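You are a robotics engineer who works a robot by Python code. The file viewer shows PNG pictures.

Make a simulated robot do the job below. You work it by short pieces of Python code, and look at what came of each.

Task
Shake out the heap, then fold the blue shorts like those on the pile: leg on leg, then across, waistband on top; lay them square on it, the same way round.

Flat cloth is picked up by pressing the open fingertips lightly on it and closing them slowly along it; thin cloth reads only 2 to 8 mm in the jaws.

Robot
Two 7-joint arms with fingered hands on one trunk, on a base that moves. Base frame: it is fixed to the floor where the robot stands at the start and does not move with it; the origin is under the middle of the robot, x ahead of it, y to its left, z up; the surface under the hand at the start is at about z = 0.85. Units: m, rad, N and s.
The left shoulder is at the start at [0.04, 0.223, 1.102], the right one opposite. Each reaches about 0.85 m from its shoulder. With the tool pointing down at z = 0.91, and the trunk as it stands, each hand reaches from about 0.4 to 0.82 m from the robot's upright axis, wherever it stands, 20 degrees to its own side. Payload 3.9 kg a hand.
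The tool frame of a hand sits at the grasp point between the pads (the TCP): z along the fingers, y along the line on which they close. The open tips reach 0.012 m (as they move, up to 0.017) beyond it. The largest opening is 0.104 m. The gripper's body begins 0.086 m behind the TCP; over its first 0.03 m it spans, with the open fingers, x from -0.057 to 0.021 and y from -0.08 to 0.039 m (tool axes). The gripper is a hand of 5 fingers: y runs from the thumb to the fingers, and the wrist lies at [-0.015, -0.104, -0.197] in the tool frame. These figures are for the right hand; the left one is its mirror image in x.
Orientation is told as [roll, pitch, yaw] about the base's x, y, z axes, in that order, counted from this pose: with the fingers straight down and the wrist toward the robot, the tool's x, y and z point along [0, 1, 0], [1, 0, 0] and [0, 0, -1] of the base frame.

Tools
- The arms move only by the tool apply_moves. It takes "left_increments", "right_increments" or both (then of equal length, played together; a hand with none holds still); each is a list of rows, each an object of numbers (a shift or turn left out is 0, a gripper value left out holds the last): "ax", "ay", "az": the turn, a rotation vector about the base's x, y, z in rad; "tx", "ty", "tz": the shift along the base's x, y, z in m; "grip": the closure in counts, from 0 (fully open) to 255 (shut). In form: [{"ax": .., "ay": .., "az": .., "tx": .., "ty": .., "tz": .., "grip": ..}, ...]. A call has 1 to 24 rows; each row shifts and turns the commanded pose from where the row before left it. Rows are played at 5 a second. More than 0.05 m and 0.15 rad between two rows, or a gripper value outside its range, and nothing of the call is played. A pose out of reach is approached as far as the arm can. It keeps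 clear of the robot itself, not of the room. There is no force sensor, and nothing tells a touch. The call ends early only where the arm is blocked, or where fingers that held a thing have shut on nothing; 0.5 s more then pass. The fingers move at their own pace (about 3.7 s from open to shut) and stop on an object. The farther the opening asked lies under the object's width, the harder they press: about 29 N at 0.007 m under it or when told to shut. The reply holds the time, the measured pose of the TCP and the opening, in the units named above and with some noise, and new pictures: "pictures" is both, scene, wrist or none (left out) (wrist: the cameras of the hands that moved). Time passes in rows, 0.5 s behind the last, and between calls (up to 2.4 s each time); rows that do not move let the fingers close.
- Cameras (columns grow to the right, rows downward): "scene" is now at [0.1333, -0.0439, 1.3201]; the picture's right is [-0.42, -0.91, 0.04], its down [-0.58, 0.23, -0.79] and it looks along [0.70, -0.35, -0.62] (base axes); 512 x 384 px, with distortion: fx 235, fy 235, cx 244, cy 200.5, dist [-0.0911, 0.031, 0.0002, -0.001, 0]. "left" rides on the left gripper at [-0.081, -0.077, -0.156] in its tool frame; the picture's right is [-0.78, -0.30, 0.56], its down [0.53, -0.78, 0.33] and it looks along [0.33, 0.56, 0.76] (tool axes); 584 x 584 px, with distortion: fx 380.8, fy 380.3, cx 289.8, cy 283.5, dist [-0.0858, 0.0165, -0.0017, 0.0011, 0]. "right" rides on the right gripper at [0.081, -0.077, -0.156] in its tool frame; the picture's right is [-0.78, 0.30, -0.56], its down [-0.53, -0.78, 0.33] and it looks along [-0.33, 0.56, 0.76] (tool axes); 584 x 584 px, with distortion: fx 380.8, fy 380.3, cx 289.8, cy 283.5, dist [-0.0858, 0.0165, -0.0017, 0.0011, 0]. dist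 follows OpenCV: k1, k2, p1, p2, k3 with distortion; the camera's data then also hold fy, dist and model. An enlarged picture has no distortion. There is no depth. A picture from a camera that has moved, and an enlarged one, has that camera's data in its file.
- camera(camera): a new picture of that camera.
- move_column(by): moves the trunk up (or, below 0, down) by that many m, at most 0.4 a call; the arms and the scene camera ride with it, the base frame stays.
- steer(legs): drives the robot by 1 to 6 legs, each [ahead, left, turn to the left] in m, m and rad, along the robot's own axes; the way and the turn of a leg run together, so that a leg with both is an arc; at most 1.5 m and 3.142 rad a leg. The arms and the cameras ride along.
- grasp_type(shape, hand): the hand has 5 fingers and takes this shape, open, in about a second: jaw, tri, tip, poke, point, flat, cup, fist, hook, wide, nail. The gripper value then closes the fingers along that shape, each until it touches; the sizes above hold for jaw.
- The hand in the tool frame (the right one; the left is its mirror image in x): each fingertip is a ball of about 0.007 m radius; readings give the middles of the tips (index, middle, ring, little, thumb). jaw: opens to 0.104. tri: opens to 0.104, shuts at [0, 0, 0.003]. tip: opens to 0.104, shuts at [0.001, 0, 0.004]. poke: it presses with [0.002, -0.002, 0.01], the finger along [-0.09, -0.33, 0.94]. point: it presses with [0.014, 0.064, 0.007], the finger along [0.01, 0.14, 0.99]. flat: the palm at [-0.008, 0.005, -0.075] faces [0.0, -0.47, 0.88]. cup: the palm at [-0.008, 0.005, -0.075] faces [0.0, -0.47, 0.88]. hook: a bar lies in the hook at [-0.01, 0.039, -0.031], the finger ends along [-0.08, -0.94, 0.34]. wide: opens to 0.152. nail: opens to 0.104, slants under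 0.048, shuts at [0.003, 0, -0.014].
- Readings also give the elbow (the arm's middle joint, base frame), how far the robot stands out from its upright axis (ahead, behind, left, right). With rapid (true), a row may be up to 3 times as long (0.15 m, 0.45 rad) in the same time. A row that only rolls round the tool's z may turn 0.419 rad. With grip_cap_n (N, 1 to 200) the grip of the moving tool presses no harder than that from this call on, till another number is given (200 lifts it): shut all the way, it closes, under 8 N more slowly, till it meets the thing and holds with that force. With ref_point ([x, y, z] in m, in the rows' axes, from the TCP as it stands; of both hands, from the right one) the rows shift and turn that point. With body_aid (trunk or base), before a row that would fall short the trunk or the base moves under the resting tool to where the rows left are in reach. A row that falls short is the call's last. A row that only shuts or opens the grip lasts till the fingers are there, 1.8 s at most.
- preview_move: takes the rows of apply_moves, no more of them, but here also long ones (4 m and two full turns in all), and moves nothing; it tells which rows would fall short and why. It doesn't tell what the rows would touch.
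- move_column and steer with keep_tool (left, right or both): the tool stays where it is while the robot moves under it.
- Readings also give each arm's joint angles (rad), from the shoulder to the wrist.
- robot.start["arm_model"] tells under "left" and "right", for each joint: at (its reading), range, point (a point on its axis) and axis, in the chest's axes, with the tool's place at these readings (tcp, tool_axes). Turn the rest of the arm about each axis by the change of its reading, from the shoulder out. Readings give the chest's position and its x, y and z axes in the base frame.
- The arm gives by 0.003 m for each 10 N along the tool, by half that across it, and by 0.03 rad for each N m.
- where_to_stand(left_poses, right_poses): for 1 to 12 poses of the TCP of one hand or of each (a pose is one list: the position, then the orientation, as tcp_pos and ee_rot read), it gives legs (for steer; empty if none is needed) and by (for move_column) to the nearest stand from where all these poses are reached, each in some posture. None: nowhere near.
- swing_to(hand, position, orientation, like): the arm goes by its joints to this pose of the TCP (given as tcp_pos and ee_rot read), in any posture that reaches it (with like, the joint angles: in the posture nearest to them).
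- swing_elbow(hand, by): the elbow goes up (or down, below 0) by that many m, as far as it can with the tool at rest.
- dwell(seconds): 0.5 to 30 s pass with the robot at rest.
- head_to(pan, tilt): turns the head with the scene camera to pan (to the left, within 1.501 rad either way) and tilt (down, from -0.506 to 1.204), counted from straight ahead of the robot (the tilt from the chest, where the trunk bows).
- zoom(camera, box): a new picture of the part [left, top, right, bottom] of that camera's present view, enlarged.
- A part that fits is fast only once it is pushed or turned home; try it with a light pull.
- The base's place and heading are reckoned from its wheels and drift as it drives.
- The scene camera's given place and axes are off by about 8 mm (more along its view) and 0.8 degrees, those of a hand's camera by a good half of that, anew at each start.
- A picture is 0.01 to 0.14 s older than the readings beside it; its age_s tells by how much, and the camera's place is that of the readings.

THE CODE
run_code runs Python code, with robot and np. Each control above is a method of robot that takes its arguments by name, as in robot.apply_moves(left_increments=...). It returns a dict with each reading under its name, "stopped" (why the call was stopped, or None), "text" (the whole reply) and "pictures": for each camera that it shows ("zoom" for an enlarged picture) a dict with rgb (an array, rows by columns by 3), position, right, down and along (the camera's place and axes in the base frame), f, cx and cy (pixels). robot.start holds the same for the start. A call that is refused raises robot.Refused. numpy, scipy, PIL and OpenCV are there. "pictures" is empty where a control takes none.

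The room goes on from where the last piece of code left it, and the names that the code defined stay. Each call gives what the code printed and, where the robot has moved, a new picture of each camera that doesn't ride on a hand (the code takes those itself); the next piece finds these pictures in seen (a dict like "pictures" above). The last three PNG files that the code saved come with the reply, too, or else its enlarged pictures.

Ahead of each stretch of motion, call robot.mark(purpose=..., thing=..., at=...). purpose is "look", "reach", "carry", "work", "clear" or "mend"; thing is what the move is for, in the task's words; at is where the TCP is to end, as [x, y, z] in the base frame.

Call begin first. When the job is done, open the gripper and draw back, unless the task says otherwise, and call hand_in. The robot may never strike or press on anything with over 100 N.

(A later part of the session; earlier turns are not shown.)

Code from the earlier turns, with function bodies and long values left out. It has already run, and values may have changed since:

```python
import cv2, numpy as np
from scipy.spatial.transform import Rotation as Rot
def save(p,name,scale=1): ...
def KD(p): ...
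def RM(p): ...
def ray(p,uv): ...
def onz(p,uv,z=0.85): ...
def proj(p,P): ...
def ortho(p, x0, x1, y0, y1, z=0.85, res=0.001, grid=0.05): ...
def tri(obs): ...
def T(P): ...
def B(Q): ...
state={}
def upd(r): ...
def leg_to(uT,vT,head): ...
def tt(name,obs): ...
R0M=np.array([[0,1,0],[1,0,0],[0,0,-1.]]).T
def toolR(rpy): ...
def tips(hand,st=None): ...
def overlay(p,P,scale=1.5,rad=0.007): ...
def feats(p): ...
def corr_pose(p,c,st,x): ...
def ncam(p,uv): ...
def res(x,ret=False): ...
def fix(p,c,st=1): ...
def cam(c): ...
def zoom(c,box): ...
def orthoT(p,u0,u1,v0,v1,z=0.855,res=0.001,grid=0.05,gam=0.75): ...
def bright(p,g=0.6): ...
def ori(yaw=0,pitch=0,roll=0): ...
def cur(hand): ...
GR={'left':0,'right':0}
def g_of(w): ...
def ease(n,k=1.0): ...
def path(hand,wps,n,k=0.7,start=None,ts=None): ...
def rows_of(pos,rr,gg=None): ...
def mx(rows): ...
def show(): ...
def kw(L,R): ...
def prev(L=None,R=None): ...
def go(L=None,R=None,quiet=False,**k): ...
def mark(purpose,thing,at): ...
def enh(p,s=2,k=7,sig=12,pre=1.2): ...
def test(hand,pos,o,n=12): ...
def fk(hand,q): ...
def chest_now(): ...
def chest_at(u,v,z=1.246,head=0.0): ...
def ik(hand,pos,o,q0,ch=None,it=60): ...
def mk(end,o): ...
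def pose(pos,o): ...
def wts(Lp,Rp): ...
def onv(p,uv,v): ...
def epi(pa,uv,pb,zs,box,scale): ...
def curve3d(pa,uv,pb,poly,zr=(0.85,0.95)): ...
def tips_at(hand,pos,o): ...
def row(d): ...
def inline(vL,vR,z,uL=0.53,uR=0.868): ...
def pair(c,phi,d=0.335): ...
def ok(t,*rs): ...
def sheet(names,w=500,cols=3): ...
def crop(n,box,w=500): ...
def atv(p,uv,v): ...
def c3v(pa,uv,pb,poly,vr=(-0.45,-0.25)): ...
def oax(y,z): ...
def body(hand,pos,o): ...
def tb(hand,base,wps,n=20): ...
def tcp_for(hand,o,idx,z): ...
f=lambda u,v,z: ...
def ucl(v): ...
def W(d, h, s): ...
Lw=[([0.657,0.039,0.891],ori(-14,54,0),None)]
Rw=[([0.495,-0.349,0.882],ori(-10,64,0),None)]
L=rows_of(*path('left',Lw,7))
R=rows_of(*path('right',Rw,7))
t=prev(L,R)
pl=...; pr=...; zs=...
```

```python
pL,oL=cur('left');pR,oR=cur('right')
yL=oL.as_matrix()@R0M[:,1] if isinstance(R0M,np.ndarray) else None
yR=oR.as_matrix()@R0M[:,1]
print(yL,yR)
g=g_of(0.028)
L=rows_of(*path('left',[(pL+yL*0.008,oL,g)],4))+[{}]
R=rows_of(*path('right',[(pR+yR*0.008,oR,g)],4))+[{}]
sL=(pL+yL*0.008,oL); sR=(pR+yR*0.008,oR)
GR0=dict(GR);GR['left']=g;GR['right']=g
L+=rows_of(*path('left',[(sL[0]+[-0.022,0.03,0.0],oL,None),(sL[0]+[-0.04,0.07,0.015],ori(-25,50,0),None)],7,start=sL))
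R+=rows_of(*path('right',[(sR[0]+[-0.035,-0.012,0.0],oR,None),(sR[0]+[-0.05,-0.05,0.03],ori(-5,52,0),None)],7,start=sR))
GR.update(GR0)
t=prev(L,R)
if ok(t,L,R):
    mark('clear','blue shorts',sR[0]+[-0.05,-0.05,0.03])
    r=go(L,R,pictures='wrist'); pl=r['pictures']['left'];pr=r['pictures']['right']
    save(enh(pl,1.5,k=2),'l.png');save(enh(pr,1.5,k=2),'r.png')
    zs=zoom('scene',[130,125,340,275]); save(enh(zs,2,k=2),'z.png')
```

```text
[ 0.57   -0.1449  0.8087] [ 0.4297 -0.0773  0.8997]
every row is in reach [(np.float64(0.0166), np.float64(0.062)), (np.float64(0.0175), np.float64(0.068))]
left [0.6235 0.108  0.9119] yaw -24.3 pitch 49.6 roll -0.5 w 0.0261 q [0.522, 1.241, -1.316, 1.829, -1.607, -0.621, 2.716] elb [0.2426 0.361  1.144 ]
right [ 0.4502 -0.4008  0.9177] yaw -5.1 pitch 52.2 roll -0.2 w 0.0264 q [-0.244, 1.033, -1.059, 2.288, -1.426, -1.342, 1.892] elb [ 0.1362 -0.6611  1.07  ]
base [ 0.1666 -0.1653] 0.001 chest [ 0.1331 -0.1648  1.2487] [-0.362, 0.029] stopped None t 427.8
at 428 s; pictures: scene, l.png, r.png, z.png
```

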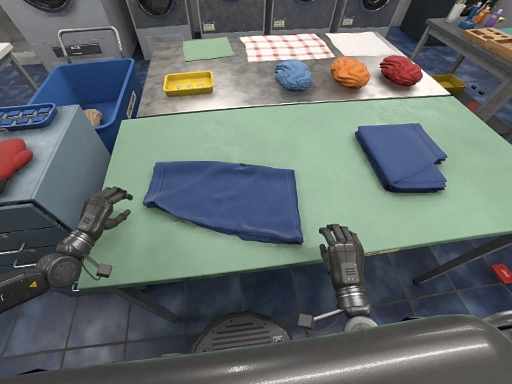

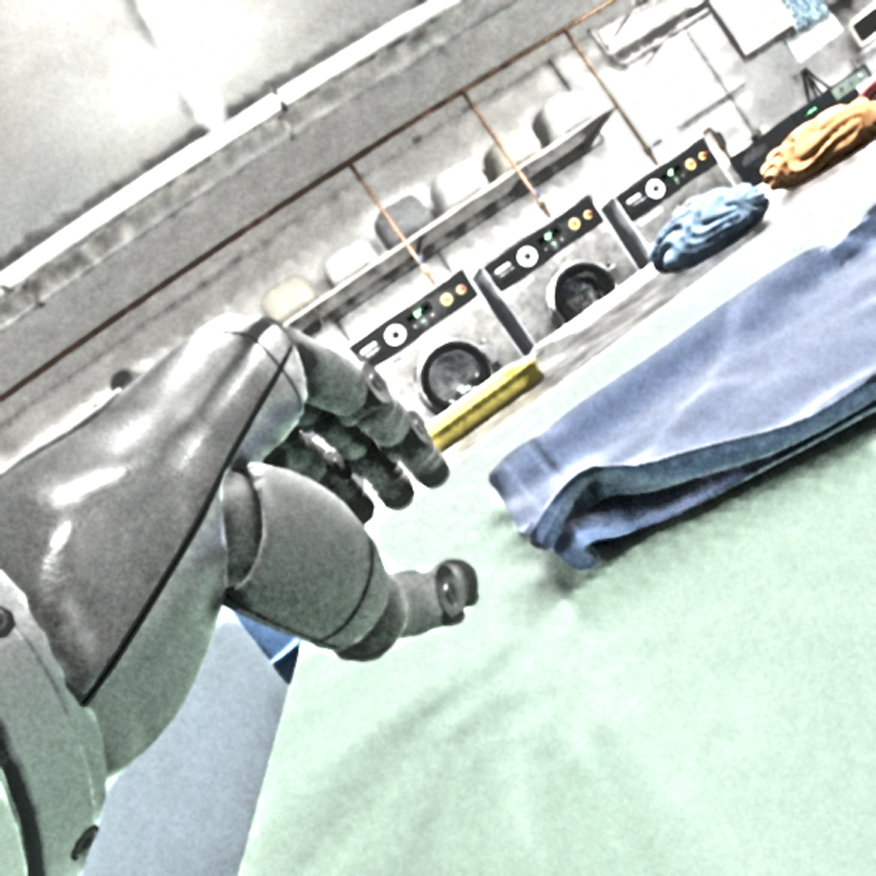

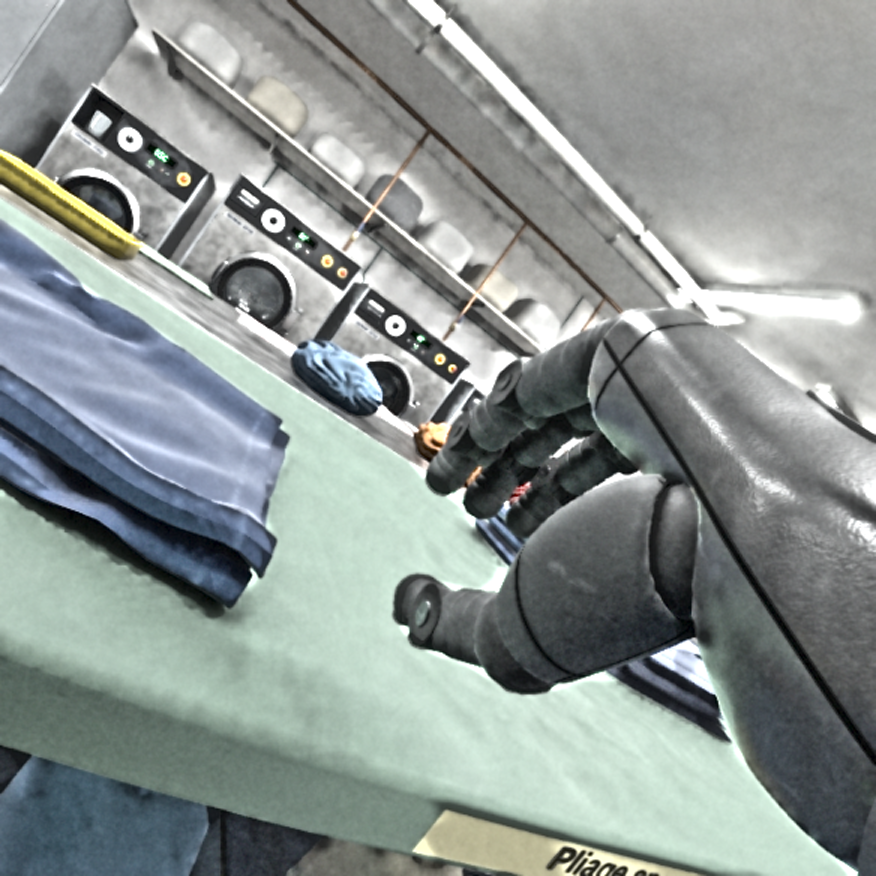

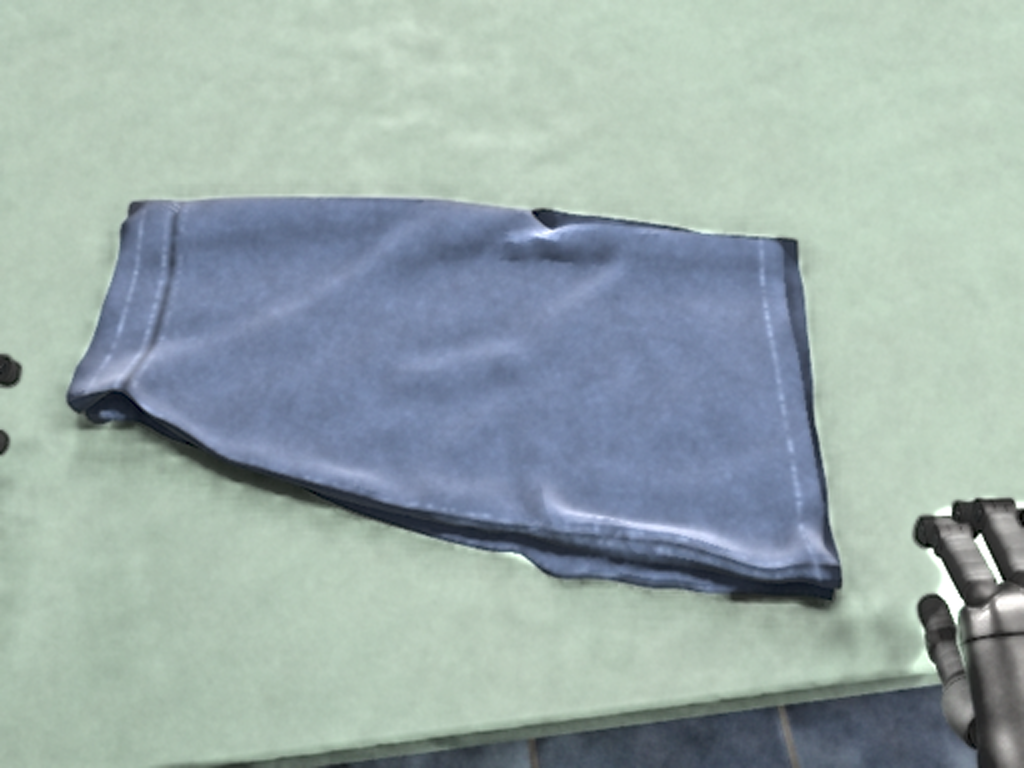

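```python
save(orthoT(zs,0.42,0.88,-0.48,0.14,z=0.862,res=0.0007),'o.png')
zp=zoom('scene',[340,110,460,200]); save(enh(zp,2,k=2),'p.png')
zl=zoom('left',[300,270,450,420]); save(enh(zl,1.5,k=3),'l.png')
```

```text
at 428 s; pictures: o.png, p.png, l.png
```

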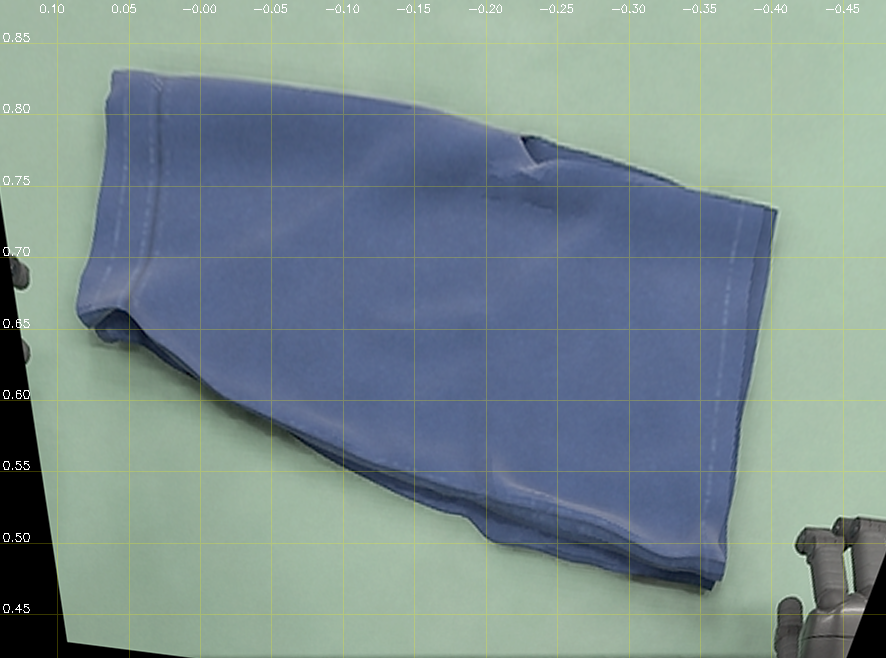

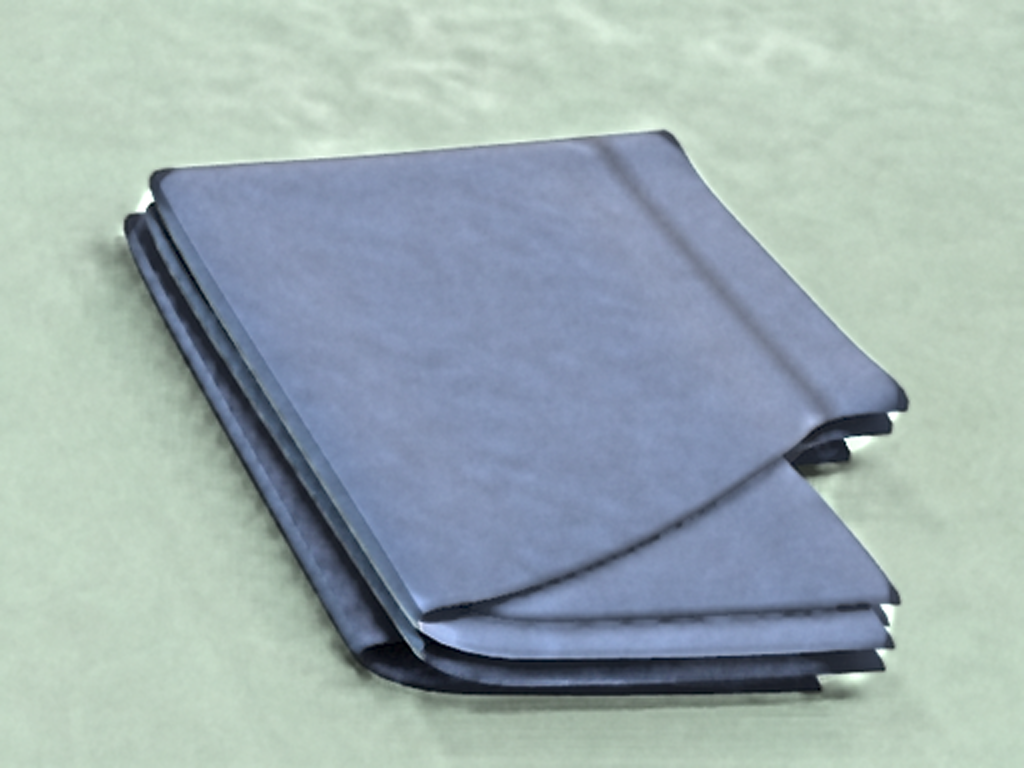

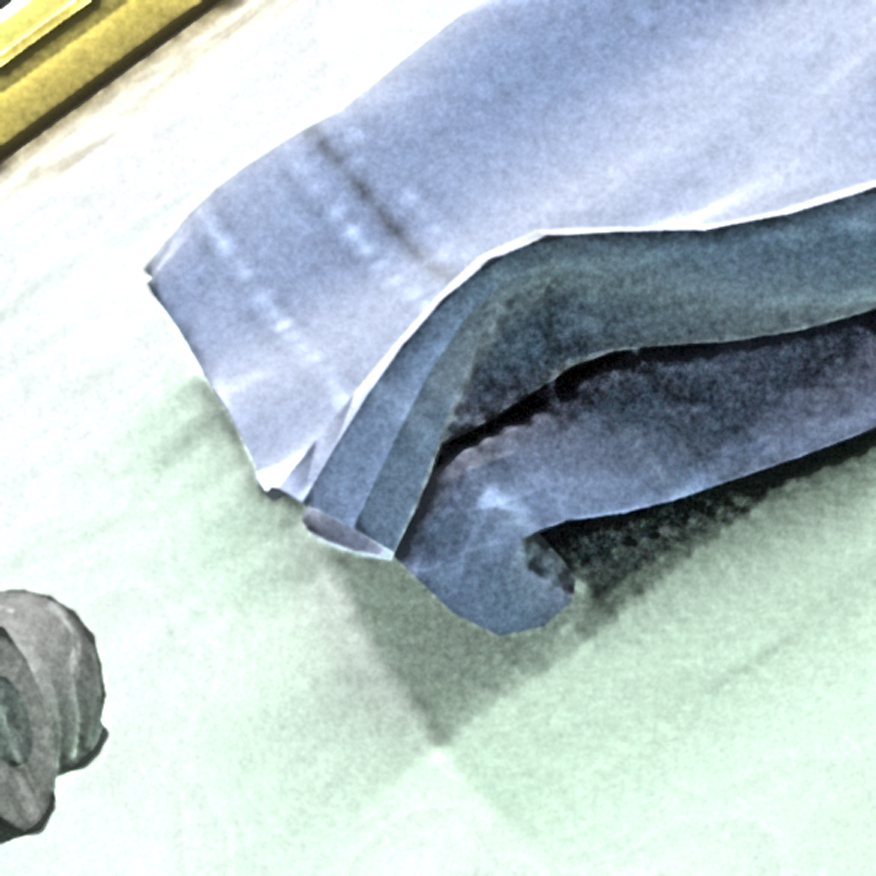

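```python
save(orthoT(zp,0.52,0.98,-1.08,-0.60,z=0.893,res=0.0006),'o2.png')
print(T(zp['position']))
```

```text
[ 0.2308 -0.1739  1.4479]
at 428 s; pictures: o2.png
```

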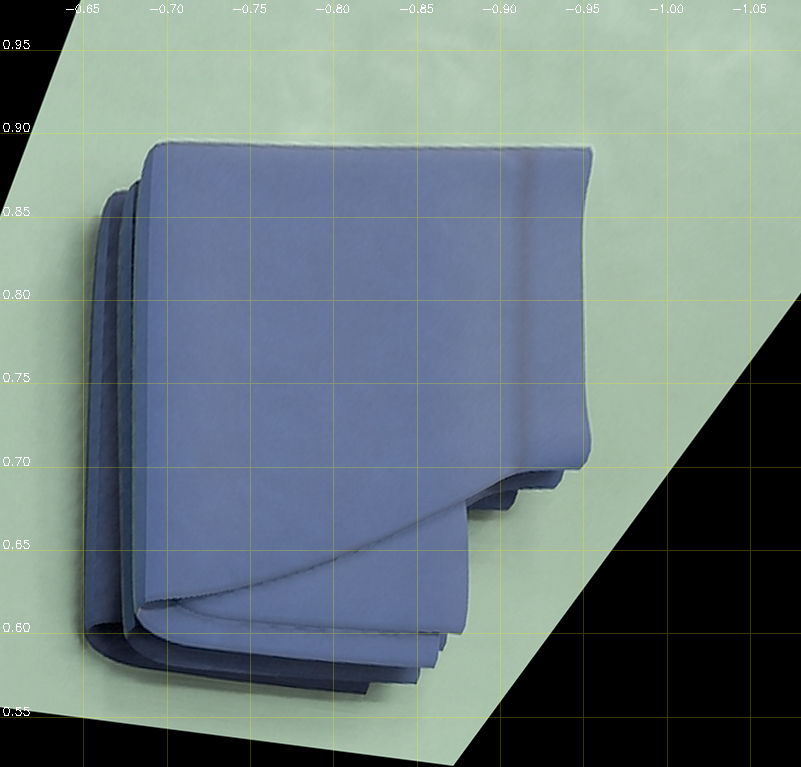

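```python
b0=np.array([*T([state['robot x, y, heading'][0],state['robot x, y, heading'][1],0])[:2],0]);print(b0)
a7=np.radians(7); e1=np.array([-np.sin(a7),-np.cos(a7),0]); e2=np.array([np.cos(a7),-np.sin(a7),0]); ez=np.array([0,0,1.])
W0=np.array([0.742,0.068,0.85])
def PS(s,c=0,h=0): return W0+e1*s+e2*c+ez*h
def flip(o,th): return Rot.from_rotvec(e2*np.radians(th))*o
def tb2(hand,base,wps,n=24):
    sh=b0-np.array([base[0],base[1],0])
    rows=[];st=cur(hand)
    for p,o in wps:
        p=np.array(p)+sh; k=3
        rows+=rows_of(*path(hand,[(p,o)],k,k=0,start=st)); st=(p,o)
    return robot.preview_move(**{hand+'_increments':rows})['text'].split('\n')[0][:170]
for base in [(0.167,-0.165),(0.25,-0.165),(0.25,-0.28),(0.25,-0.38)]:
  for yaw in (-50,-70,-97):
    o0=ori(yaw,45,0)
    wps=[(PS(0.02,0,0.025),o0),(PS(0.13,0,0.15),flip(o0,25)),(PS(0.27,0,0.23),flip(o0,50)),(PS(0.40,0,0.14),flip(o0,75)),(PS(0.505,0,0.04),flip(o0,100))]
    print(base,yaw,tb2('left',base,wps))
```

```text
[ 0.1666 -0.1653  0.    ]
(0.167, -0.165) -50 left hand would fall short: row 2, 3, 4, 5, 11, 13, 14, 15 (row 2: joint 7 at its end (1 is at the shoulder); short by 0.042 m and 0.14 rad; no clear posture reaches the 
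(0.167, -0.165) -70 left hand would fall short: row 1, 2, 3, 4, 5, 6, 7, 8, 13, 14, 15 (row 1: joint 7 at its end (1 is at the shoulder); short by 0.02 m and 0.122 rad; no clear posture reac
(0.167, -0.165) -97 left hand would fall short: row 1, 2, 3, 4, 5, 6, 7, 8, 9, 10, 11, 12, 13, 14, 15 (row 1: joint 7 at its end (1 is at the shoulder); short by 0.029 m and 0.262 rad; no cl
(0.25, -0.165) -50 left hand would fall short: row 2, 3, 4, 14, 15 (row 2: joint 7 at its end (1 is at the shoulder); short by 0.014 m and 0.087 rad; no clear posture reaches the last pose 
(0.25, -0.165) -70 left hand would fall short: row 1, 2, 3, 4, 5, 6, 7, 13, 14, 15 (row 1: joint 7 at its end (1 is at the shoulder); short by 0.011 m and 0.105 rad; no clear posture reache
(0.25, -0.165) -97 left hand would fall short: row 1, 2, 3, 4, 5, 6, 7, 8, 9, 10, 13, 14, 15 (row 1: joint 7 at its end (1 is at the shoulder); short by 0.016 m and 0.262 rad; no clear post
(0.25, -0.28) -50 left hand would fall short: row 1, 2, 3, 4, 5, 6, 15 (row 1: joint 7 at its end (1 is at the shoulder); short by 0.007 m and 0.052 rad; the last pose is in reach with the
(0.25, -0.28) -70 left hand would fall short: row 1, 2, 3, 4, 5, 6, 7, 8, 10, 11, 12, 13, 14, 15 (row 1: joint 7 at its end (1 is at the shoulder); short by 0.013 m and 0.14 rad; no clear 
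(0.25, -0.28) -97 left hand would fall short: row 1, 2, 3, 4, 5, 6, 7, 8, 9, 10, 11, 14, 15 (row 1: joint 7 at its end (1 is at the shoulder); short by 0.017 m and 0.279 rad; no clear post
(0.25, -0.38) -50 left hand would fall short: row 1, 2, 3, 4, 5, 6, 7, 13, 14, 15 (row 1: joint 7 at its end (1 is at the shoulder); short by 0.025 m and 0.07 rad; another posture of the a
(0.25, -0.38) -70 left hand would fall short: row 1, 2, 3, 4, 5, 6, 7, 8, 9 (row 1: joint 7 at its end (1 is at the shoulder); short by 0.035 m and 0.175 rad; another posture of the arm re
(0.25, -0.38) -97 left hand would fall short: row 1, 2, 3, 4, 5, 6, 7, 8, 9, 10, 11, 12 (row 1: joint 7 at its end (1 is at the shoulder); short by 0.041 m and 0.314 rad; another posture o
at 428 s; pictures: scene
```

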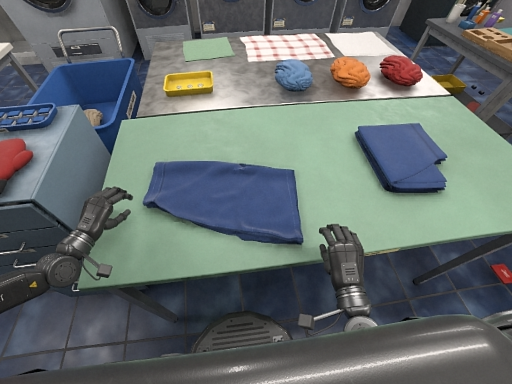

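```python
am=robot.start['arm_model']
import json
print(json.dumps(am['left'],default=lambda a:np.round(a,3).tolist())[:2000])
print([ (k,state[k]) for k in state if 'chest' in k or 'joint' in k.lower()])
print(list(state.keys()))
```

```text
{"at": [2.03907, 0.17366, -1.38265, 1.54427, 1.28893, -1.69437, 1.32907], "range": [[-1.15192, 2.96706], [-0.40143, 2.56563], [-2.56563, 2.56563], [0.03491, 2.51327], [-2.86234, 2.86234], [-2.00713, 2.00713], [-3.00197, 3.00197]], "point": [[0.0389, 0.1558, 0.0002], [0.039, 0.2253, 0.0001], [0.1253, 0.2423, 0.0438], [0.3281, 0.2628, 0.1508], [0.3543, 0.1737, 0.1844], [0.3728, -0.0242, 0.2374], [0.4103, -0.0244, 0.1971]], "axis": [[-0.0002, -1.0, 0.002], [-0.4521, 0.0019, 0.8919], [-0.8786, -0.1735, -0.445], [0.473, -0.1862, -0.8612], [-0.0899, 0.9621, -0.2573], [-0.7104, -0.243, -0.6605], [-0.6817, 0.0039, 0.7317]], "slides": [false, false, false, false, false, false, false], "tcp": [0.4972, -0.0402, 0.0521], "tool_axes": [[-0.0001, 1.0, -0.0054], [0.9946, 0.0006, 0.1041], [0.1041, -0.0053, -0.9946]]}
[('left_joint angles', [0.522, 1.241, -1.316, 1.829, -1.607, -0.621, 2.716]), ('right_joint angles', [-0.244, 1.033, -1.059, 2.288, -1.426, -1.342, 1.892]), ('chest position', [0.0584, -0.2036, 1.2487]), ('chest axes', [[0.9193, -0.3936, -0.003], [0.3936, 0.9193, -0.0004], [0.0029, -0.0008, 1.0]]), ("left joints allow a turn about the tool's z of", [1.396, -3.316]), ("right joints allow a turn about the tool's z of", [2.793, -1.571])]
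['stopped', 'text', 'clock', 'left_tcp_pos', 'left_ee_rot', 'left_width', 'left_shape', 'left_fingertips', 'left_joint angles', 'left_elbow', 'right_tcp_pos', 'right_ee_rot', 'right_width', 'right_shape', 'right_fingertips', 'right_joint angles', 'right_elbow', 'trunk travel left (down, up)', 'robot x, y, heading', 'stands out', 'chest position', 'chest axes', 'head pan, tilt', 'arm_model', "left joints allow a turn about the tool's z of", "right joints allow a turn about the tool's z of", 'stopped in row 3 (right hand)', 'stopped in row 11 (right hand)']
at 428 s; pictures: none, as the robot has not moved
```

```python
from scipy.optimize import least_squares
def fkc(hand,q):
    m=am[hand];Rr=np.eye(3);t=np.zeros(3);pts=[];axs=[]
    for i in range(7):
        a=np.array(m['axis'][i]);p=np.array(m['point'][i])
        pts.append(Rr@p+t);axs.append(Rr@a)
        Ri=Rot.from_rotvec(a*(q[i]-m['at'][i])).as_matrix()
        t=Rr@(p-Ri@p)+t;Rr=Rr@Ri
    return Rr@np.array(m['tcp'])+t, Rr@np.array(m['tool_axes']).T, np.array(pts), np.array(axs)
def chestT(base=None,head=0,dz=0):
    c=T(state['chest position']); A=np.array([T(a) for a in state['chest axes']]).T
    if base is not None:
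        off=c-b0; Rz=Rot.from_euler('z',head,degrees=True).as_matrix()
        c=np.array([base[0],base[1],0])+Rz@off+[0,0,dz]; A=Rz@A
    return c,A
for h in('left','right'):
    p,M,pts,_=fkc(h,state[h+'_joint angles']);c,A=chestT()
    pp,oo=cur(h);print(np.round(A@p+c-pp,4),Rot.from_matrix((A@M)@(oo.as_matrix()@R0M).T).magnitude(),np.round(A@pts[3]+c,3),np.round(A@pts[5]+c,3))
def ik(hand,pos,o,q0,ch,it=60,mid=0.02):
    c,A=ch;pt=A.T@(np.array(pos)-c);Mt=A.T@(o.as_matrix()@R0M);rg=np.array(am[hand]['range']);q=np.array(q0,float)
    for _ in range(it):
        p,M,pts,axs=fkc(hand,q)
        e=np.r_[pt-p,0.3*Rot.from_matrix(Mt@M.T).as_rotvec()]
        if np.linalg.norm(e)<3e-4: break
        J=np.r_[np.cross(axs,p-pts).T,0.3*axs.T]
        w=np.ones(7)
        for k in range(2):
            Jw=J*w;dq=w*(Jw.T@np.linalg.solve(Jw@Jw.T+1e-4*np.eye(6),e))
            w=np.where(((q<=rg[:,0]+0.051)&(dq<0))|((q>=rg[:,1]-0.051)&(dq>0)),0.0,w)
        s=min(1,0.3/max(1e-9,np.abs(dq).max()));q=np.clip(q+dq*s,rg[:,0]+0.05,rg[:,1]-0.05)
    return q,np.linalg.norm(e)
def follow(hand,poses,q0,ch):
    q=np.array(q0);out=[];c,A=ch
    for p,o in poses:
        q,e=ik(hand,p,o,q,ch);pts=fkc(hand,q)[2]
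        out.append((q.copy(),e,A@pts[3]+c,A@pts[5]+c))
    return out
def poses_of(hand,wps,n=20,start=None,ts=None):
    pos,rr,_=path(hand,wps,n,k=0,start=start,ts=ts);return [(pos[i],rr[i]) for i in range(len(pos))]
rng=np.random.default_rng(0)
def sols(hand,pos,o,ch,n=30):
    rg=np.array(am[hand]['range']);S=[]
    for i in range(n):
        q0=np.r_[rng.uniform(0,1.5),rng.uniform(0.2,1.4),rng.uniform(-1.6,-0.3),rng.uniform(0.8,2.2),rng.uniform(rg[4:,0],rg[4:,1])]
        q,e=ik(hand,pos,o,q0,ch)
        if e<1e-3:
            c,A=ch;pts=fkc(hand,q)[2];S.append((np.round(q,2),np.round(A@pts[3]+c,2)))
    return S
ch=chestT((0.25,-0.25))
for s in sols('left',PS(0.02,0,0.025),ori(-80,45,0),ch,20): print(s)
```

```text
[-0.0008  0.0009  0.    ] 0.0027178585902985076 [0.241 0.363 1.142] [0.431 0.214 0.96 ]
[-0.0005  0.0018  0.0015] 0.001793905851772766 [ 0.135 -0.658  1.071] [ 0.229 -0.394  0.957]
(array([ 1.16,  0.64, -2.39,  0.45,  0.68,  1.64,  0.84]), array([0.5 , 0.16, 1.13]))
(array([ 1.09,  0.68, -2.02,  0.44, -2.78, -1.61, -2.24]), array([0.49, 0.16, 1.12]))
(array([ 0.76,  0.57, -0.35,  0.45, -1.08,  1.72,  1.2 ]), array([0.46, 0.14, 1.06]))
(array([ 0.76,  0.58, -0.45,  0.45, -1.  ,  1.7 ,  1.19]), array([0.46, 0.15, 1.06]))
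(array([ 0.91,  0.69, -1.26,  0.45, -0.28,  1.6 ,  1.05]), array([0.47, 0.17, 1.09]))
(array([ 1.08,  0.68, -2.  ,  0.44, -2.8 , -1.61, -2.23]), array([0.49, 0.17, 1.12]))
(array([ 1.1 ,  0.67, -2.09,  0.45, -2.72, -1.61, -2.25]), array([0.49, 0.16, 1.12]))
(array([ 0.85,  0.67, -1.  ,  0.45,  2.64, -1.62, -2.04]), array([0.47, 0.16, 1.08]))
(array([ 0.94,  0.69, -1.4 ,  0.45, -0.17,  1.6 ,  1.03]), array([0.47, 0.17, 1.09]))
(array([ 0.86,  0.67, -1.05,  0.45, -0.46,  1.61,  1.09]), array([0.47, 0.16, 1.08]))
(array([ 0.79,  0.62, -0.64,  0.45, -0.82,  1.67,  1.16]), array([0.46, 0.15, 1.07]))
(array([ 0.74,  0.5 , -0.03,  0.45,  1.75, -1.79, -1.92]), array([0.47, 0.13, 1.05]))
(array([ 0.9 ,  0.68, -1.19,  0.45,  2.81, -1.61, -2.08]), array([0.47, 0.17, 1.09]))
(array([ 0.74,  0.53, -0.16,  0.45,  1.88, -1.76, -1.93]), array([0.46, 0.14, 1.05]))
(array([ 0.8 ,  0.63, -0.71,  0.45,  2.38, -1.66, -1.99]), array([0.46, 0.16, 1.07]))
(array([ 0.99,  0.69, -1.58,  0.45, -0.01,  1.59,  0.99]), array([0.48, 0.17, 1.1 ]))
(array([ 1.02,  0.69, -1.73,  0.45,  0.12,  1.59,  0.96]), array([0.48, 0.17, 1.11]))
at 428 s; pictures: none, as the robot has not moved
```

```python
print(state['stands out'],state['trunk travel left (down, up)'])
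def margin(hand,q):
    rg=np.array(am[hand]['range']);return np.minimum(q-rg[:,0],rg[:,1]-q).min()
def arc(o0,th,c=0):
    S=[(0.02,0.025),(0.075,0.09),(0.13,0.15),(0.20,0.20),(0.27,0.225),(0.335,0.19),(0.40,0.135),(0.455,0.085),(0.505,0.04)]
    return [(PS(s,c,h),flip(o0,th*i/8)) for i,(s,h) in enumerate(S)]
res=[]
for hand in('right','left'):
  for base in [(0.17,-0.165),(0.26,-0.05),(0.26,-0.165),(0.26,-0.28)]:
    ch=chestT(base)
    for yaw in ((23,38,53,68,83) if hand=='right' else (-37,-52,-67,-82)):
      for th in (90,120):
        o0=flip(ori(yaw,45,0),-th) if hand=='right' else ori(yaw,45,0)
        P=arc(o0,th)
        best=None
        for q0 in ([state[hand+'_joint angles']]+[[0.9,0.7,-1.2,1.2,a,b,c] for a,b,c in[(0,-1,1),(-1,-1,2),(1,-1,0),(0,1,1),(1,1,-1),(-1,1,1)]]):
            f=follow(hand,P,q0,ch);e=max(x[1] for x in f);mg=min(margin(hand,x[0]) for x in f)
            jump=max(np.abs(f[i+1][0]-f[i][0]).max() for i in range(8))
            sc=(e<1e-3,jump<0.9,mg)
            if best is None or sc>best[0]: best=(sc,e,jump,f)
        if best[0][0]: print(hand,base,yaw,th,'mg %.2f jump %.2f'%(best[0][2],best[2]),np.round(best[3][0][0],1),np.round(best[3][-1][0],1))
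```

```text
[0.5, 0.32, 0.6, 0.57] [-0.362, 0.029]
right (0.26, -0.05) 23 90 mg 0.09 jump 0.53 [ 0.9 -0.3 -1.6  1.  -0.1 -1.6  0.1] [-0.4  0.8  0.2  1.7 -0.7  0.5  1.4]
right (0.26, -0.05) 38 90 mg 0.10 jump 0.62 [ 1.  -0.3 -1.6  1.   0.3 -1.5  0. ] [ 0.3  1.3 -1.1  1.5  0.6  0.8  0.6]
right (0.26, -0.05) 53 90 mg 0.09 jump 0.77 [ 1.1 -0.3 -1.5  0.9  0.6 -1.5 -0.1] [ 0.1  1.  -0.3  1.2  2.7 -1.1 -1.9]
left (0.26, -0.28) -37 90 mg 0.09 jump 0.54 [ 0.3  1.1 -0.9  1.4  0.4  0.6  0.6] [ 0.8 -0.3 -1.7  1.2 -0.2 -1.6  0. ]
left (0.26, -0.28) -52 90 mg 0.07 jump 0.75 [ 0.2  0.9 -0.3  1.2  2.5 -1.  -1.8] [ 1.1 -0.3 -1.7  1.2  0.3 -1.6  0. ]
at 428 s; pictures: none, as the robot has not moved
```

```python
for bu in (0.22,0.27):
 for bv0,bv1 in [(-0.165,-0.45),(-0.25,-0.55),(-0.25,-0.65)]:
  for yaw in (-37,-52,-67):
   for th in (100,):
    o0=ori(yaw,45,0);P=arc(o0,th)
    q=[0.5,1.0,-1.0,1.3,0.4,0.6,0.6];out=[]
    for i,(p,o) in enumerate(P):
        for bv in ([bv0] if i<4 else [bv1] if i>4 else np.linspace(bv0,bv1,4)):
            q,e=ik('left',p,o,q,chestT((bu,bv)));out.append((q,e))
    print(bu,bv0,bv1,yaw,th,'err %.3f mg %.2f'%(max(x[1] for x in out),min(margin('left',x[0]) for x in out)),np.round(out[0][0],1),np.round(out[4][0],1),np.round(out[-1][0],1))
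```

```text
0.22 -0.165 -0.45 -37 100 err 0.000 mg 0.26 [ 0.4  0.9 -1.   1.5  0.4  0.3  0.5] [ 1.   0.2 -1.1  2.   0.2 -1.5  0.1] [ 0.7  0.1 -1.5  1.6 -0.3 -1.6 -0.3]
0.22 -0.165 -0.45 -52 100 err 0.000 mg 0.05 [ 0.7  0.9 -1.3  1.3  0.2  0.6  0.8] [ 2.2  0.2 -2.3  1.9  0.8 -0.6  1. ] [ 1.6 -0.1 -2.3  1.6  0.8 -1.3  0.4]
0.22 -0.165 -0.45 -67 100 err 0.003 mg 0.05 [ 0.9  0.8 -1.4  1.  -0.   1.   1. ] [ 2.3  0.  -2.5  1.7 -1.   0.1  3. ] [ 1.1  0.1 -1.6  1.5 -2.6  1.6  2.9]
0.22 -0.25 -0.55 -37 100 err 0.000 mg 0.28 [ 0.5  1.  -1.1  1.4  0.4  0.5  0.7] [ 1.1  0.6 -1.2  2.1  0.3 -1.3  0.2] [ 0.8  0.5 -1.5  1.9 -0.3 -1.5 -0.2]
0.22 -0.25 -0.55 -52 100 err 0.000 mg 0.05 [ 0.8  1.  -1.3  1.1  0.1  0.8  0.9] [ 2.3  0.3 -2.5  2.   0.5 -0.4  1.2] [ 1.6  0.2 -2.3  1.8  0.6 -1.4  0.4]
0.22 -0.25 -0.55 -67 100 err 0.000 mg 0.05 [ 0.9  0.8 -1.4  0.7 -0.   1.3  1. ] [ 2.3  0.3 -2.5  1.9 -1.3  0.2  3. ] [ 1.2  0.4 -1.7  1.7 -2.5  1.6  3. ]
0.22 -0.25 -0.65 -37 100 err 0.000 mg 0.28 [ 0.5  1.  -1.1  1.4  0.4  0.5  0.7] [ 1.1  0.6 -1.2  2.1  0.3 -1.3  0.2] [ 0.7  0.8 -1.5  2.  -0.3 -1.4 -0.2]
0.22 -0.25 -0.65 -52 100 err 0.000 mg 0.05 [ 0.8  1.  -1.3  1.1  0.1  0.8  0.9] [ 2.3  0.3 -2.5  2.   0.5 -0.4  1.2] [ 1.6  0.5 -2.3  2.   0.4 -1.3  0.3]
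0.22 -0.25 -0.65 -67 100 err 0.000 mg 0.05 [ 0.9  0.8 -1.4  0.7 -0.   1.3  1. ] [ 2.3  0.3 -2.5  1.9 -1.3  0.2  3. ] [ 1.3  0.6 -1.8  1.9 -2.5  1.4  2.9]
0.27 -0.165 -0.45 -37 100 err 0.000 mg 0.09 [ 0.2  1.  -0.8  1.7  0.5  0.2  0.3] [ 0.8  0.1 -1.   2.1  0.  -1.6 -0.1] [ 0.5  0.1 -1.4  1.8 -0.6 -1.6 -0.4]
0.27 -0.165 -0.45 -52 100 err 0.000 mg 0.20 [ 0.6  1.  -1.2  1.5  0.2  0.5  0.7] [ 1.9  0.4 -1.9  2.1  0.8 -1.   0.7] [ 1.5 -0.1 -2.2  1.7  0.7 -1.5  0.5]
0.27 -0.165 -0.45 -67 100 err 0.000 mg 0.05 [ 0.8  1.  -1.4  1.3  0.   0.9  0.9] [ 2.4  0.  -2.5  1.9  0.8 -0.1  1.2] [ 1.8 -0.2 -2.4  1.7  1.2 -1.1  0.4]
0.27 -0.25 -0.55 -37 100 err 0.000 mg 0.11 [ 0.3  1.1 -0.9  1.5  0.5  0.5  0.5] [ 0.8  0.4 -0.9  2.3  0.2 -1.5 -0. ] [ 0.3  0.4 -1.2  2.  -0.6 -1.5 -0.5]
0.27 -0.25 -0.55 -52 100 err 0.000 mg 0.05 [ 0.6  1.1 -1.2  1.3  0.2  0.8  0.8] [ 2.3  0.3 -2.5  2.2  0.5 -0.6  1.3] [ 1.5  0.2 -2.3  2.   0.5 -1.5  0.5]
0.27 -0.25 -0.55 -67 100 err 0.000 mg 0.05 [ 0.8  1.  -1.4  1.  -0.   1.1  1. ] [ 1.1  0.6 -0.9  2.1 -2.1  1.4  2.9] [ 0.9  0.4 -1.4  1.9 -2.8  1.8  2.8]
0.27 -0.25 -0.65 -37 100 err 0.000 mg 0.10 [ 0.3  1.1 -0.9  1.5  0.5  0.5  0.5] [ 0.8  0.4 -0.9  2.3  0.2 -1.5 -0. ] [ 0.4  0.8 -1.2  2.1 -0.4 -1.4 -0.3]
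0.27 -0.25 -0.65 -52 100 err 0.000 mg 0.05 [ 0.6  1.1 -1.2  1.3  0.2  0.8  0.8] [ 2.3  0.3 -2.5  2.2  0.5 -0.6  1.3] [ 1.5  0.5 -2.4  2.1  0.3 -1.4  0.4]
0.27 -0.25 -0.65 -67 100 err 0.000 mg 0.05 [ 0.8  1.  -1.4  1.  -0.   1.1  1. ] [ 1.1  0.6 -0.9  2.1 -2.1  1.4  2.9] [ 0.8  0.7 -1.3  2.  -2.8  1.7  2.7]
at 428 s; pictures: none, as the robot has not moved
```

```python
def flat_or(yaw,th,beta):
    "pinch plane flipped by th about the fold axis, fingers then tilted down by beta (deg) about the across-fold horizontal"
    return Rot.from_rotvec(-e1*np.radians(beta))*flip(ori(yaw,90,0),th)
for yaw in (-40,-50):
  o0=ori(yaw,45,0)
  for th,beta in [(120,15),(135,15),(135,25),(150,15),(150,25),(165,25)]:
   for bu,bv1 in [(0.23,-0.5),(0.23,-0.62)]:
    oe=flat_or(yaw,th,beta);om=flat_or(yaw,85,32)
    P=poses_of('left',[(PS(0.27,0,0.225),om),(PS(0.505,0,0.04),oe)],16,start=(PS(0.02,0,0.025),o0),ts=[0.5,1])
    q=[0.5,1.0,-1.0,1.3,0.4,0.6,0.6];out=[]
    for i,(p,o) in enumerate(P):
        for bv in ([-0.2] if i<8 else [bv1] if i>8 else np.linspace(-0.2,bv1,4)):
            q,e=ik('left',p,o,q,chestT((bu,bv)));out.append((q,e))
    M=oe.as_matrix()@R0M;b=body('left',P[-1][0],oe)
    print(yaw,th,beta,bv1,'err %.3f mg %.2f'%(max(x[1] for x in out),min(margin('left',x[0]) for x in out)),np.round(out[-1][0],1),'y',np.round(M[:,1],2),'z',np.round(M[:,2],2),'x',np.round(M[:,0],2),'wr',np.round(b['wrist']-P[-1][0],2))
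```

```text
-40 120 15 -0.5 err 0.000 mg 0.05 [ 1.7  0.5 -2.2  1.9 -2.5  0.7  2.9] y [-0.23 -0.84 -0.48] z [ 0.72  0.19 -0.67] x [ 0.66 -0.5   0.56] wr [-0.11  0.04  0.19]
-40 120 15 -0.62 err 0.000 mg 0.05 [ 1.7  0.8 -2.3  2.  -2.4  0.5  2.6] y [-0.23 -0.84 -0.48] z [ 0.72  0.19 -0.67] x [ 0.66 -0.5   0.56] wr [-0.11  0.04  0.19]
-40 135 15 -0.5 err 0.000 mg 0.05 [ 1.8  0.2 -2.4  1.9 -2.3  0.7  2.9] y [-0.27 -0.68 -0.68] z [ 0.75  0.3  -0.59] x [ 0.6  -0.67  0.43] wr [-0.11  0.    0.19]
-40 135 15 -0.62 err 0.000 mg 0.05 [ 1.8  0.6 -2.4  2.  -2.4  0.7  2.6] y [-0.27 -0.68 -0.68] z [ 0.75  0.3  -0.59] x [ 0.6  -0.67  0.43] wr [-0.11  0.    0.19]
-40 135 25 -0.5 err 0.000 mg 0.05 [ 1.9  0.1 -2.5  1.8 -1.9  0.5  2.6] y [-0.38 -0.67 -0.64] z [ 0.64  0.31 -0.7 ] x [ 0.67 -0.68  0.31] wr [-0.08 -0.    0.21]
-40 135 25 -0.62 err 0.000 mg 0.05 [ 1.9  0.5 -2.5  1.9 -2.   0.5  2.4] y [-0.38 -0.67 -0.64] z [ 0.64  0.31 -0.7 ] x [ 0.67 -0.68  0.31] wr [-0.08 -0.    0.21]
-40 150 15 -0.5 err 0.000 mg 0.05 [ 1.9 -0.  -2.5  1.8 -2.1  0.8  2.8] y [-0.28 -0.47 -0.84] z [ 0.79  0.38 -0.48] x [ 0.54 -0.8   0.26] wr [-0.12 -0.04  0.19]
-40 150 15 -0.62 err 0.000 mg 0.05 [ 1.8  0.5 -2.5  2.  -2.4  0.9  2.6] y [-0.28 -0.47 -0.84] z [ 0.79  0.38 -0.48] x [ 0.54 -0.8   0.26] wr [-0.12 -0.04  0.19]
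-40 150 25 -0.5 err 0.000 mg 0.05 [ 1.9 -0.  -2.5  1.7 -1.7  0.7  2.5] y [-0.42 -0.45 -0.78] z [ 0.7   0.39 -0.6 ] x [ 0.58 -0.8   0.15] wr [-0.08 -0.04  0.2 ]
-40 150 25 -0.62 err 0.000 mg 0.05 [ 1.9  0.4 -2.5  1.9 -2.   0.7  2.4] y [-0.42 -0.45 -0.78] z [ 0.7   0.39 -0.6 ] x [ 0.58 -0.8   0.15] wr [-0.08 -0.04  0.2 ]
-40 165 25 -0.5 err 0.000 mg 0.05 [ 1.8 -0.1 -2.5  1.7 -1.7  0.9  2.4] y [-0.44 -0.21 -0.88] z [ 0.76  0.44 -0.48] x [ 0.48 -0.88 -0.03] wr [-0.1  -0.08  0.19]
-40 165 25 -0.62 err 0.000 mg 0.05 [ 1.8  0.3 -2.5  1.9 -2.   0.9  2.3] y [-0.44 -0.21 -0.88] z [ 0.76  0.44 -0.48] x [ 0.48 -0.88 -0.03] wr [-0.1  -0.08  0.19]
-50 120 15 -0.5 err 0.000 mg 0.05 [ 1.8  0.3 -2.4  1.8 -2.1  0.5  3. ] y [-0.23 -0.84 -0.48] z [ 0.59  0.27 -0.76] x [ 0.77 -0.46  0.44] wr [-0.08  0.03  0.21]
-50 120 15 -0.62 err 0.000 mg 0.05 [ 1.8  0.6 -2.5  1.9 -2.1  0.4  2.6] y [-0.23 -0.84 -0.48] z [ 0.59  0.27 -0.76] x [ 0.77 -0.46  0.44] wr [-0.08  0.03  0.21]
-50 135 15 -0.5 err 0.000 mg 0.05 [ 1.9  0.  -2.5  1.8 -2.   0.6  2.9] y [-0.27 -0.68 -0.68] z [ 0.64  0.41 -0.66] x [ 0.72 -0.61  0.32] wr [-0.09 -0.02  0.2 ]
-50 135 15 -0.62 err 0.000 mg 0.05 [ 1.9  0.5 -2.5  1.9 -2.1  0.7  2.7] y [-0.27 -0.68 -0.68] z [ 0.64  0.41 -0.66] x [ 0.72 -0.61  0.32] wr [-0.09 -0.02  0.2 ]
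-50 135 25 -0.5 err 0.000 mg 0.05 [ 1.9  0.  -2.5  1.7 -1.4  0.6  2.4] y [-0.38 -0.67 -0.64] z [ 0.51  0.42 -0.75] x [ 0.77 -0.62  0.18] wr [-0.05 -0.02  0.22]
-50 135 25 -0.62 err 0.000 mg 0.05 [ 1.9  0.4 -2.5  1.8 -1.6  0.6  2.3] y [-0.38 -0.67 -0.64] z [ 0.51  0.42 -0.75] x [ 0.77 -0.62  0.18] wr [-0.05 -0.02  0.22]
-50 150 15 -0.5 err 0.000 mg 0.05 [ 1.9 -0.1 -2.5  1.7 -1.8  0.8  2.7] y [-0.28 -0.47 -0.84] z [ 0.69  0.51 -0.52] x [ 0.67 -0.72  0.18] wr [-0.1  -0.06  0.19]
-50 150 15 -0.62 err 0.000 mg 0.05 [ 1.8  0.3 -2.5  1.9 -2.1  0.9  2.6] y [-0.28 -0.47 -0.84] z [ 0.69  0.51 -0.52] x [ 0.67 -0.72  0.18] wr [-0.1  -0.06  0.19]
-50 150 25 -0.5 err 0.000 mg 0.05 [ 1.9 -0.1 -2.5  1.6 -1.4  0.8  2.3] y [-0.42 -0.45 -0.78] z [ 0.59  0.52 -0.62] x [ 0.69 -0.72  0.04] wr [-0.06 -0.07  0.2 ]
-50 150 25 -0.62 err 0.000 mg 0.05 [ 1.9  0.3 -2.5  1.8 -1.7  0.8  2.3] y [-0.42 -0.45 -0.78] z [ 0.59  0.52 -0.62] x [ 0.69 -0.72  0.04] wr [-0.06 -0.07  0.2 ]
-50 165 25 -0.5 err 0.000 mg 0.05 [ 1.8 -0.2 -2.5  1.5 -1.5  1.   2.3] y [-0.44 -0.21 -0.88] z [ 0.66  0.58 -0.47] x [ 0.61 -0.79 -0.12] wr [-0.08 -0.1   0.18]
-50 165 25 -0.62 err 0.000 mg 0.05 [ 1.8  0.2 -2.5  1.8 -1.8  1.   2.3] y [-0.44 -0.21 -0.88] z [ 0.66  0.58 -0.47] x [ 0.61 -0.79 -0.12] wr [-0.08 -0.1   0.18]
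at 428 s; pictures: none, as the robot has not moved
```

```python
ch=chestT()
oP=ori(-42,45,0)
pre=np.array([0.685,0.115,0.89])
for mid_p,mid_o in [([0.65,0.125,0.93],ori(-28,30,0)),([0.67,0.125,0.93],ori(-30,20,0)),([0.68,0.125,0.93],ori(-35,28,0)),([0.655,0.112,0.90],ori(-33,47,0))]:
    wps=[(mid_p,mid_o,None),(pre,oP,g_of(0.04)),([0.735,0.055,0.876],oP,None)]
    f=follow('left',poses_of('left',wps,22),state['left_joint angles'],ch)
    print([np.round(x[0][4:],1).tolist() for x in f[::3]],max(x[1] for x in f))
    L=rows_of(*path('left',wps,22));t=prev(L,None)
qa=np.array(state['left_joint angles']);qb,e=ik('left',pre+[0,0,0.03],oP,[0.5,1.0,-1.1,1.4,0.4,0.5,0.6],ch);print(np.round(qb,2),e)
for s in np.linspace(0,1,7):
    p,M,pts,_=fkc('left',qa+(qb-qa)*s);print(np.round(ch[1]@p+ch[0],3))
```

```text
[[-1.6, -0.6, 2.7], [-1.5, -0.4, 2.6], [-1.2, -0.2, 2.4], [-1.0, -0.1, 2.2], [-1.1, 0.3, 2.0], [-1.0, 0.6, 1.7], [-1.0, 0.7, 1.6], [-1.0, 0.6, 1.6]] 0.0002646457547475126
every row is in reach [(np.float64(0.0144), np.float64(0.06))]
[[-1.6, -0.6, 2.7], [-1.4, -0.3, 2.6], [-0.8, -0.1, 2.1], [-0.3, -0.1, 1.8], [-0.5, 0.1, 1.8], [-0.4, 0.3, 1.4], [-0.3, 0.5, 1.2], [-0.4, 0.5, 1.2]] 0.00026406130999464156
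every row is in reach [(np.float64(0.0177), np.float64(0.079))]
[[-1.6, -0.6, 2.7], [-1.6, -0.4, 2.8], [-1.6, -0.3, 3.0], [-1.6, -0.1, 3.0], [-1.5, -0.4, 3.0], [-1.5, -0.7, 3.0], [-1.5, -0.9, 3.0], [-1.4, -0.9, 3.0]] 0.05305280954381911
left hand would fall short: row 8, 10, 11, 12, 13, 14, 15 (row 8: joint 7 at its end (1 is at the shoulder); short by 0.004 m and 0.035 rad; another posture of the arm reaches the last pose; with body_aid the robot looks for a place from which the rows are in reach) [(np.float64(0.015), np.float64(0.062))]
[[-1.6, -0.6, 2.7], [-1.8, -0.5, 2.9], [-1.6, -0.8, 3.0], [-1.5, -0.8, 3.0], [-1.5, -0.8, 3.0], [-1.5, -0.8, 3.0], [-1.4, -0.9, 3.0], [-1.4, -0.9, 3.0]] 0.05210747701646085
left hand would fall short: row 8, 9, 10, 12 (row 8: joint 7 at its end (1 is at the shoulder); short by 0.007 m and 0.035 rad; another posture of the arm reaches the last pose; with body_aid the robot looks for a place from which the rows are in reach) [(np.float64(0.0102), np.float64(0.035))]
[ 0.67  1.12 -1.18  1.47  0.33  0.48  0.78] 0.00021795744720864665
[0.623 0.109 0.912]
[0.637 0.143 0.868]
[0.637 0.157 0.837]
[0.635 0.153 0.825]
[0.639 0.138 0.835]
[0.656 0.121 0.868]
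[0.685 0.115 0.92 ]
at 428 s; pictures: scene
```

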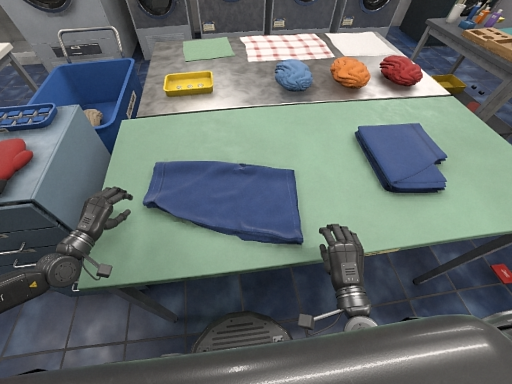

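```python
pre=np.array([0.70,0.12,0.888])
wps=[([0.67,0.125,0.93],ori(-30,20,0),None),(pre,oP,g_of(0.04))]
L=rows_of(*path('left',wps,14));t=prev(L,None)
if ok(t,L):
    mark('reach','blue shorts: waistband',PS(0.02,0,0.025))
    r=go(L,None,pictures='wrist'); pl2=r['pictures']['left']
    save(enh(pl2,1.5,k=2),'l.png')
    zl2=zoom('left',[270,250,470,450]); save(enh(zl2,1.5,k=3),'l2.png')
```

```text
every row is in reach [(np.float64(0.0098), np.float64(0.1))]
left [0.7004 0.1208 0.8874] yaw -42.0 pitch 45.2 roll 0.1 w 0.0381 q [0.442, 0.944, -0.792, 1.304, -0.161, 0.555, 1.089] elb [0.2754 0.3141 1.07  ]
right [ 0.4505 -0.4006  0.9174] yaw -5.1 pitch 52.1 roll -0.2 w 0.0264 q [-0.244, 1.035, -1.059, 2.29, -1.426, -1.342, 1.89] elb [ 0.1371 -0.6608  1.069 ]
base [ 0.1666 -0.1653] 0.001 chest [ 0.1336 -0.1647  1.2478] [-0.362, 0.029] stopped None t 431.2
at 431 s; pictures: scene, l.png, l2.png
```

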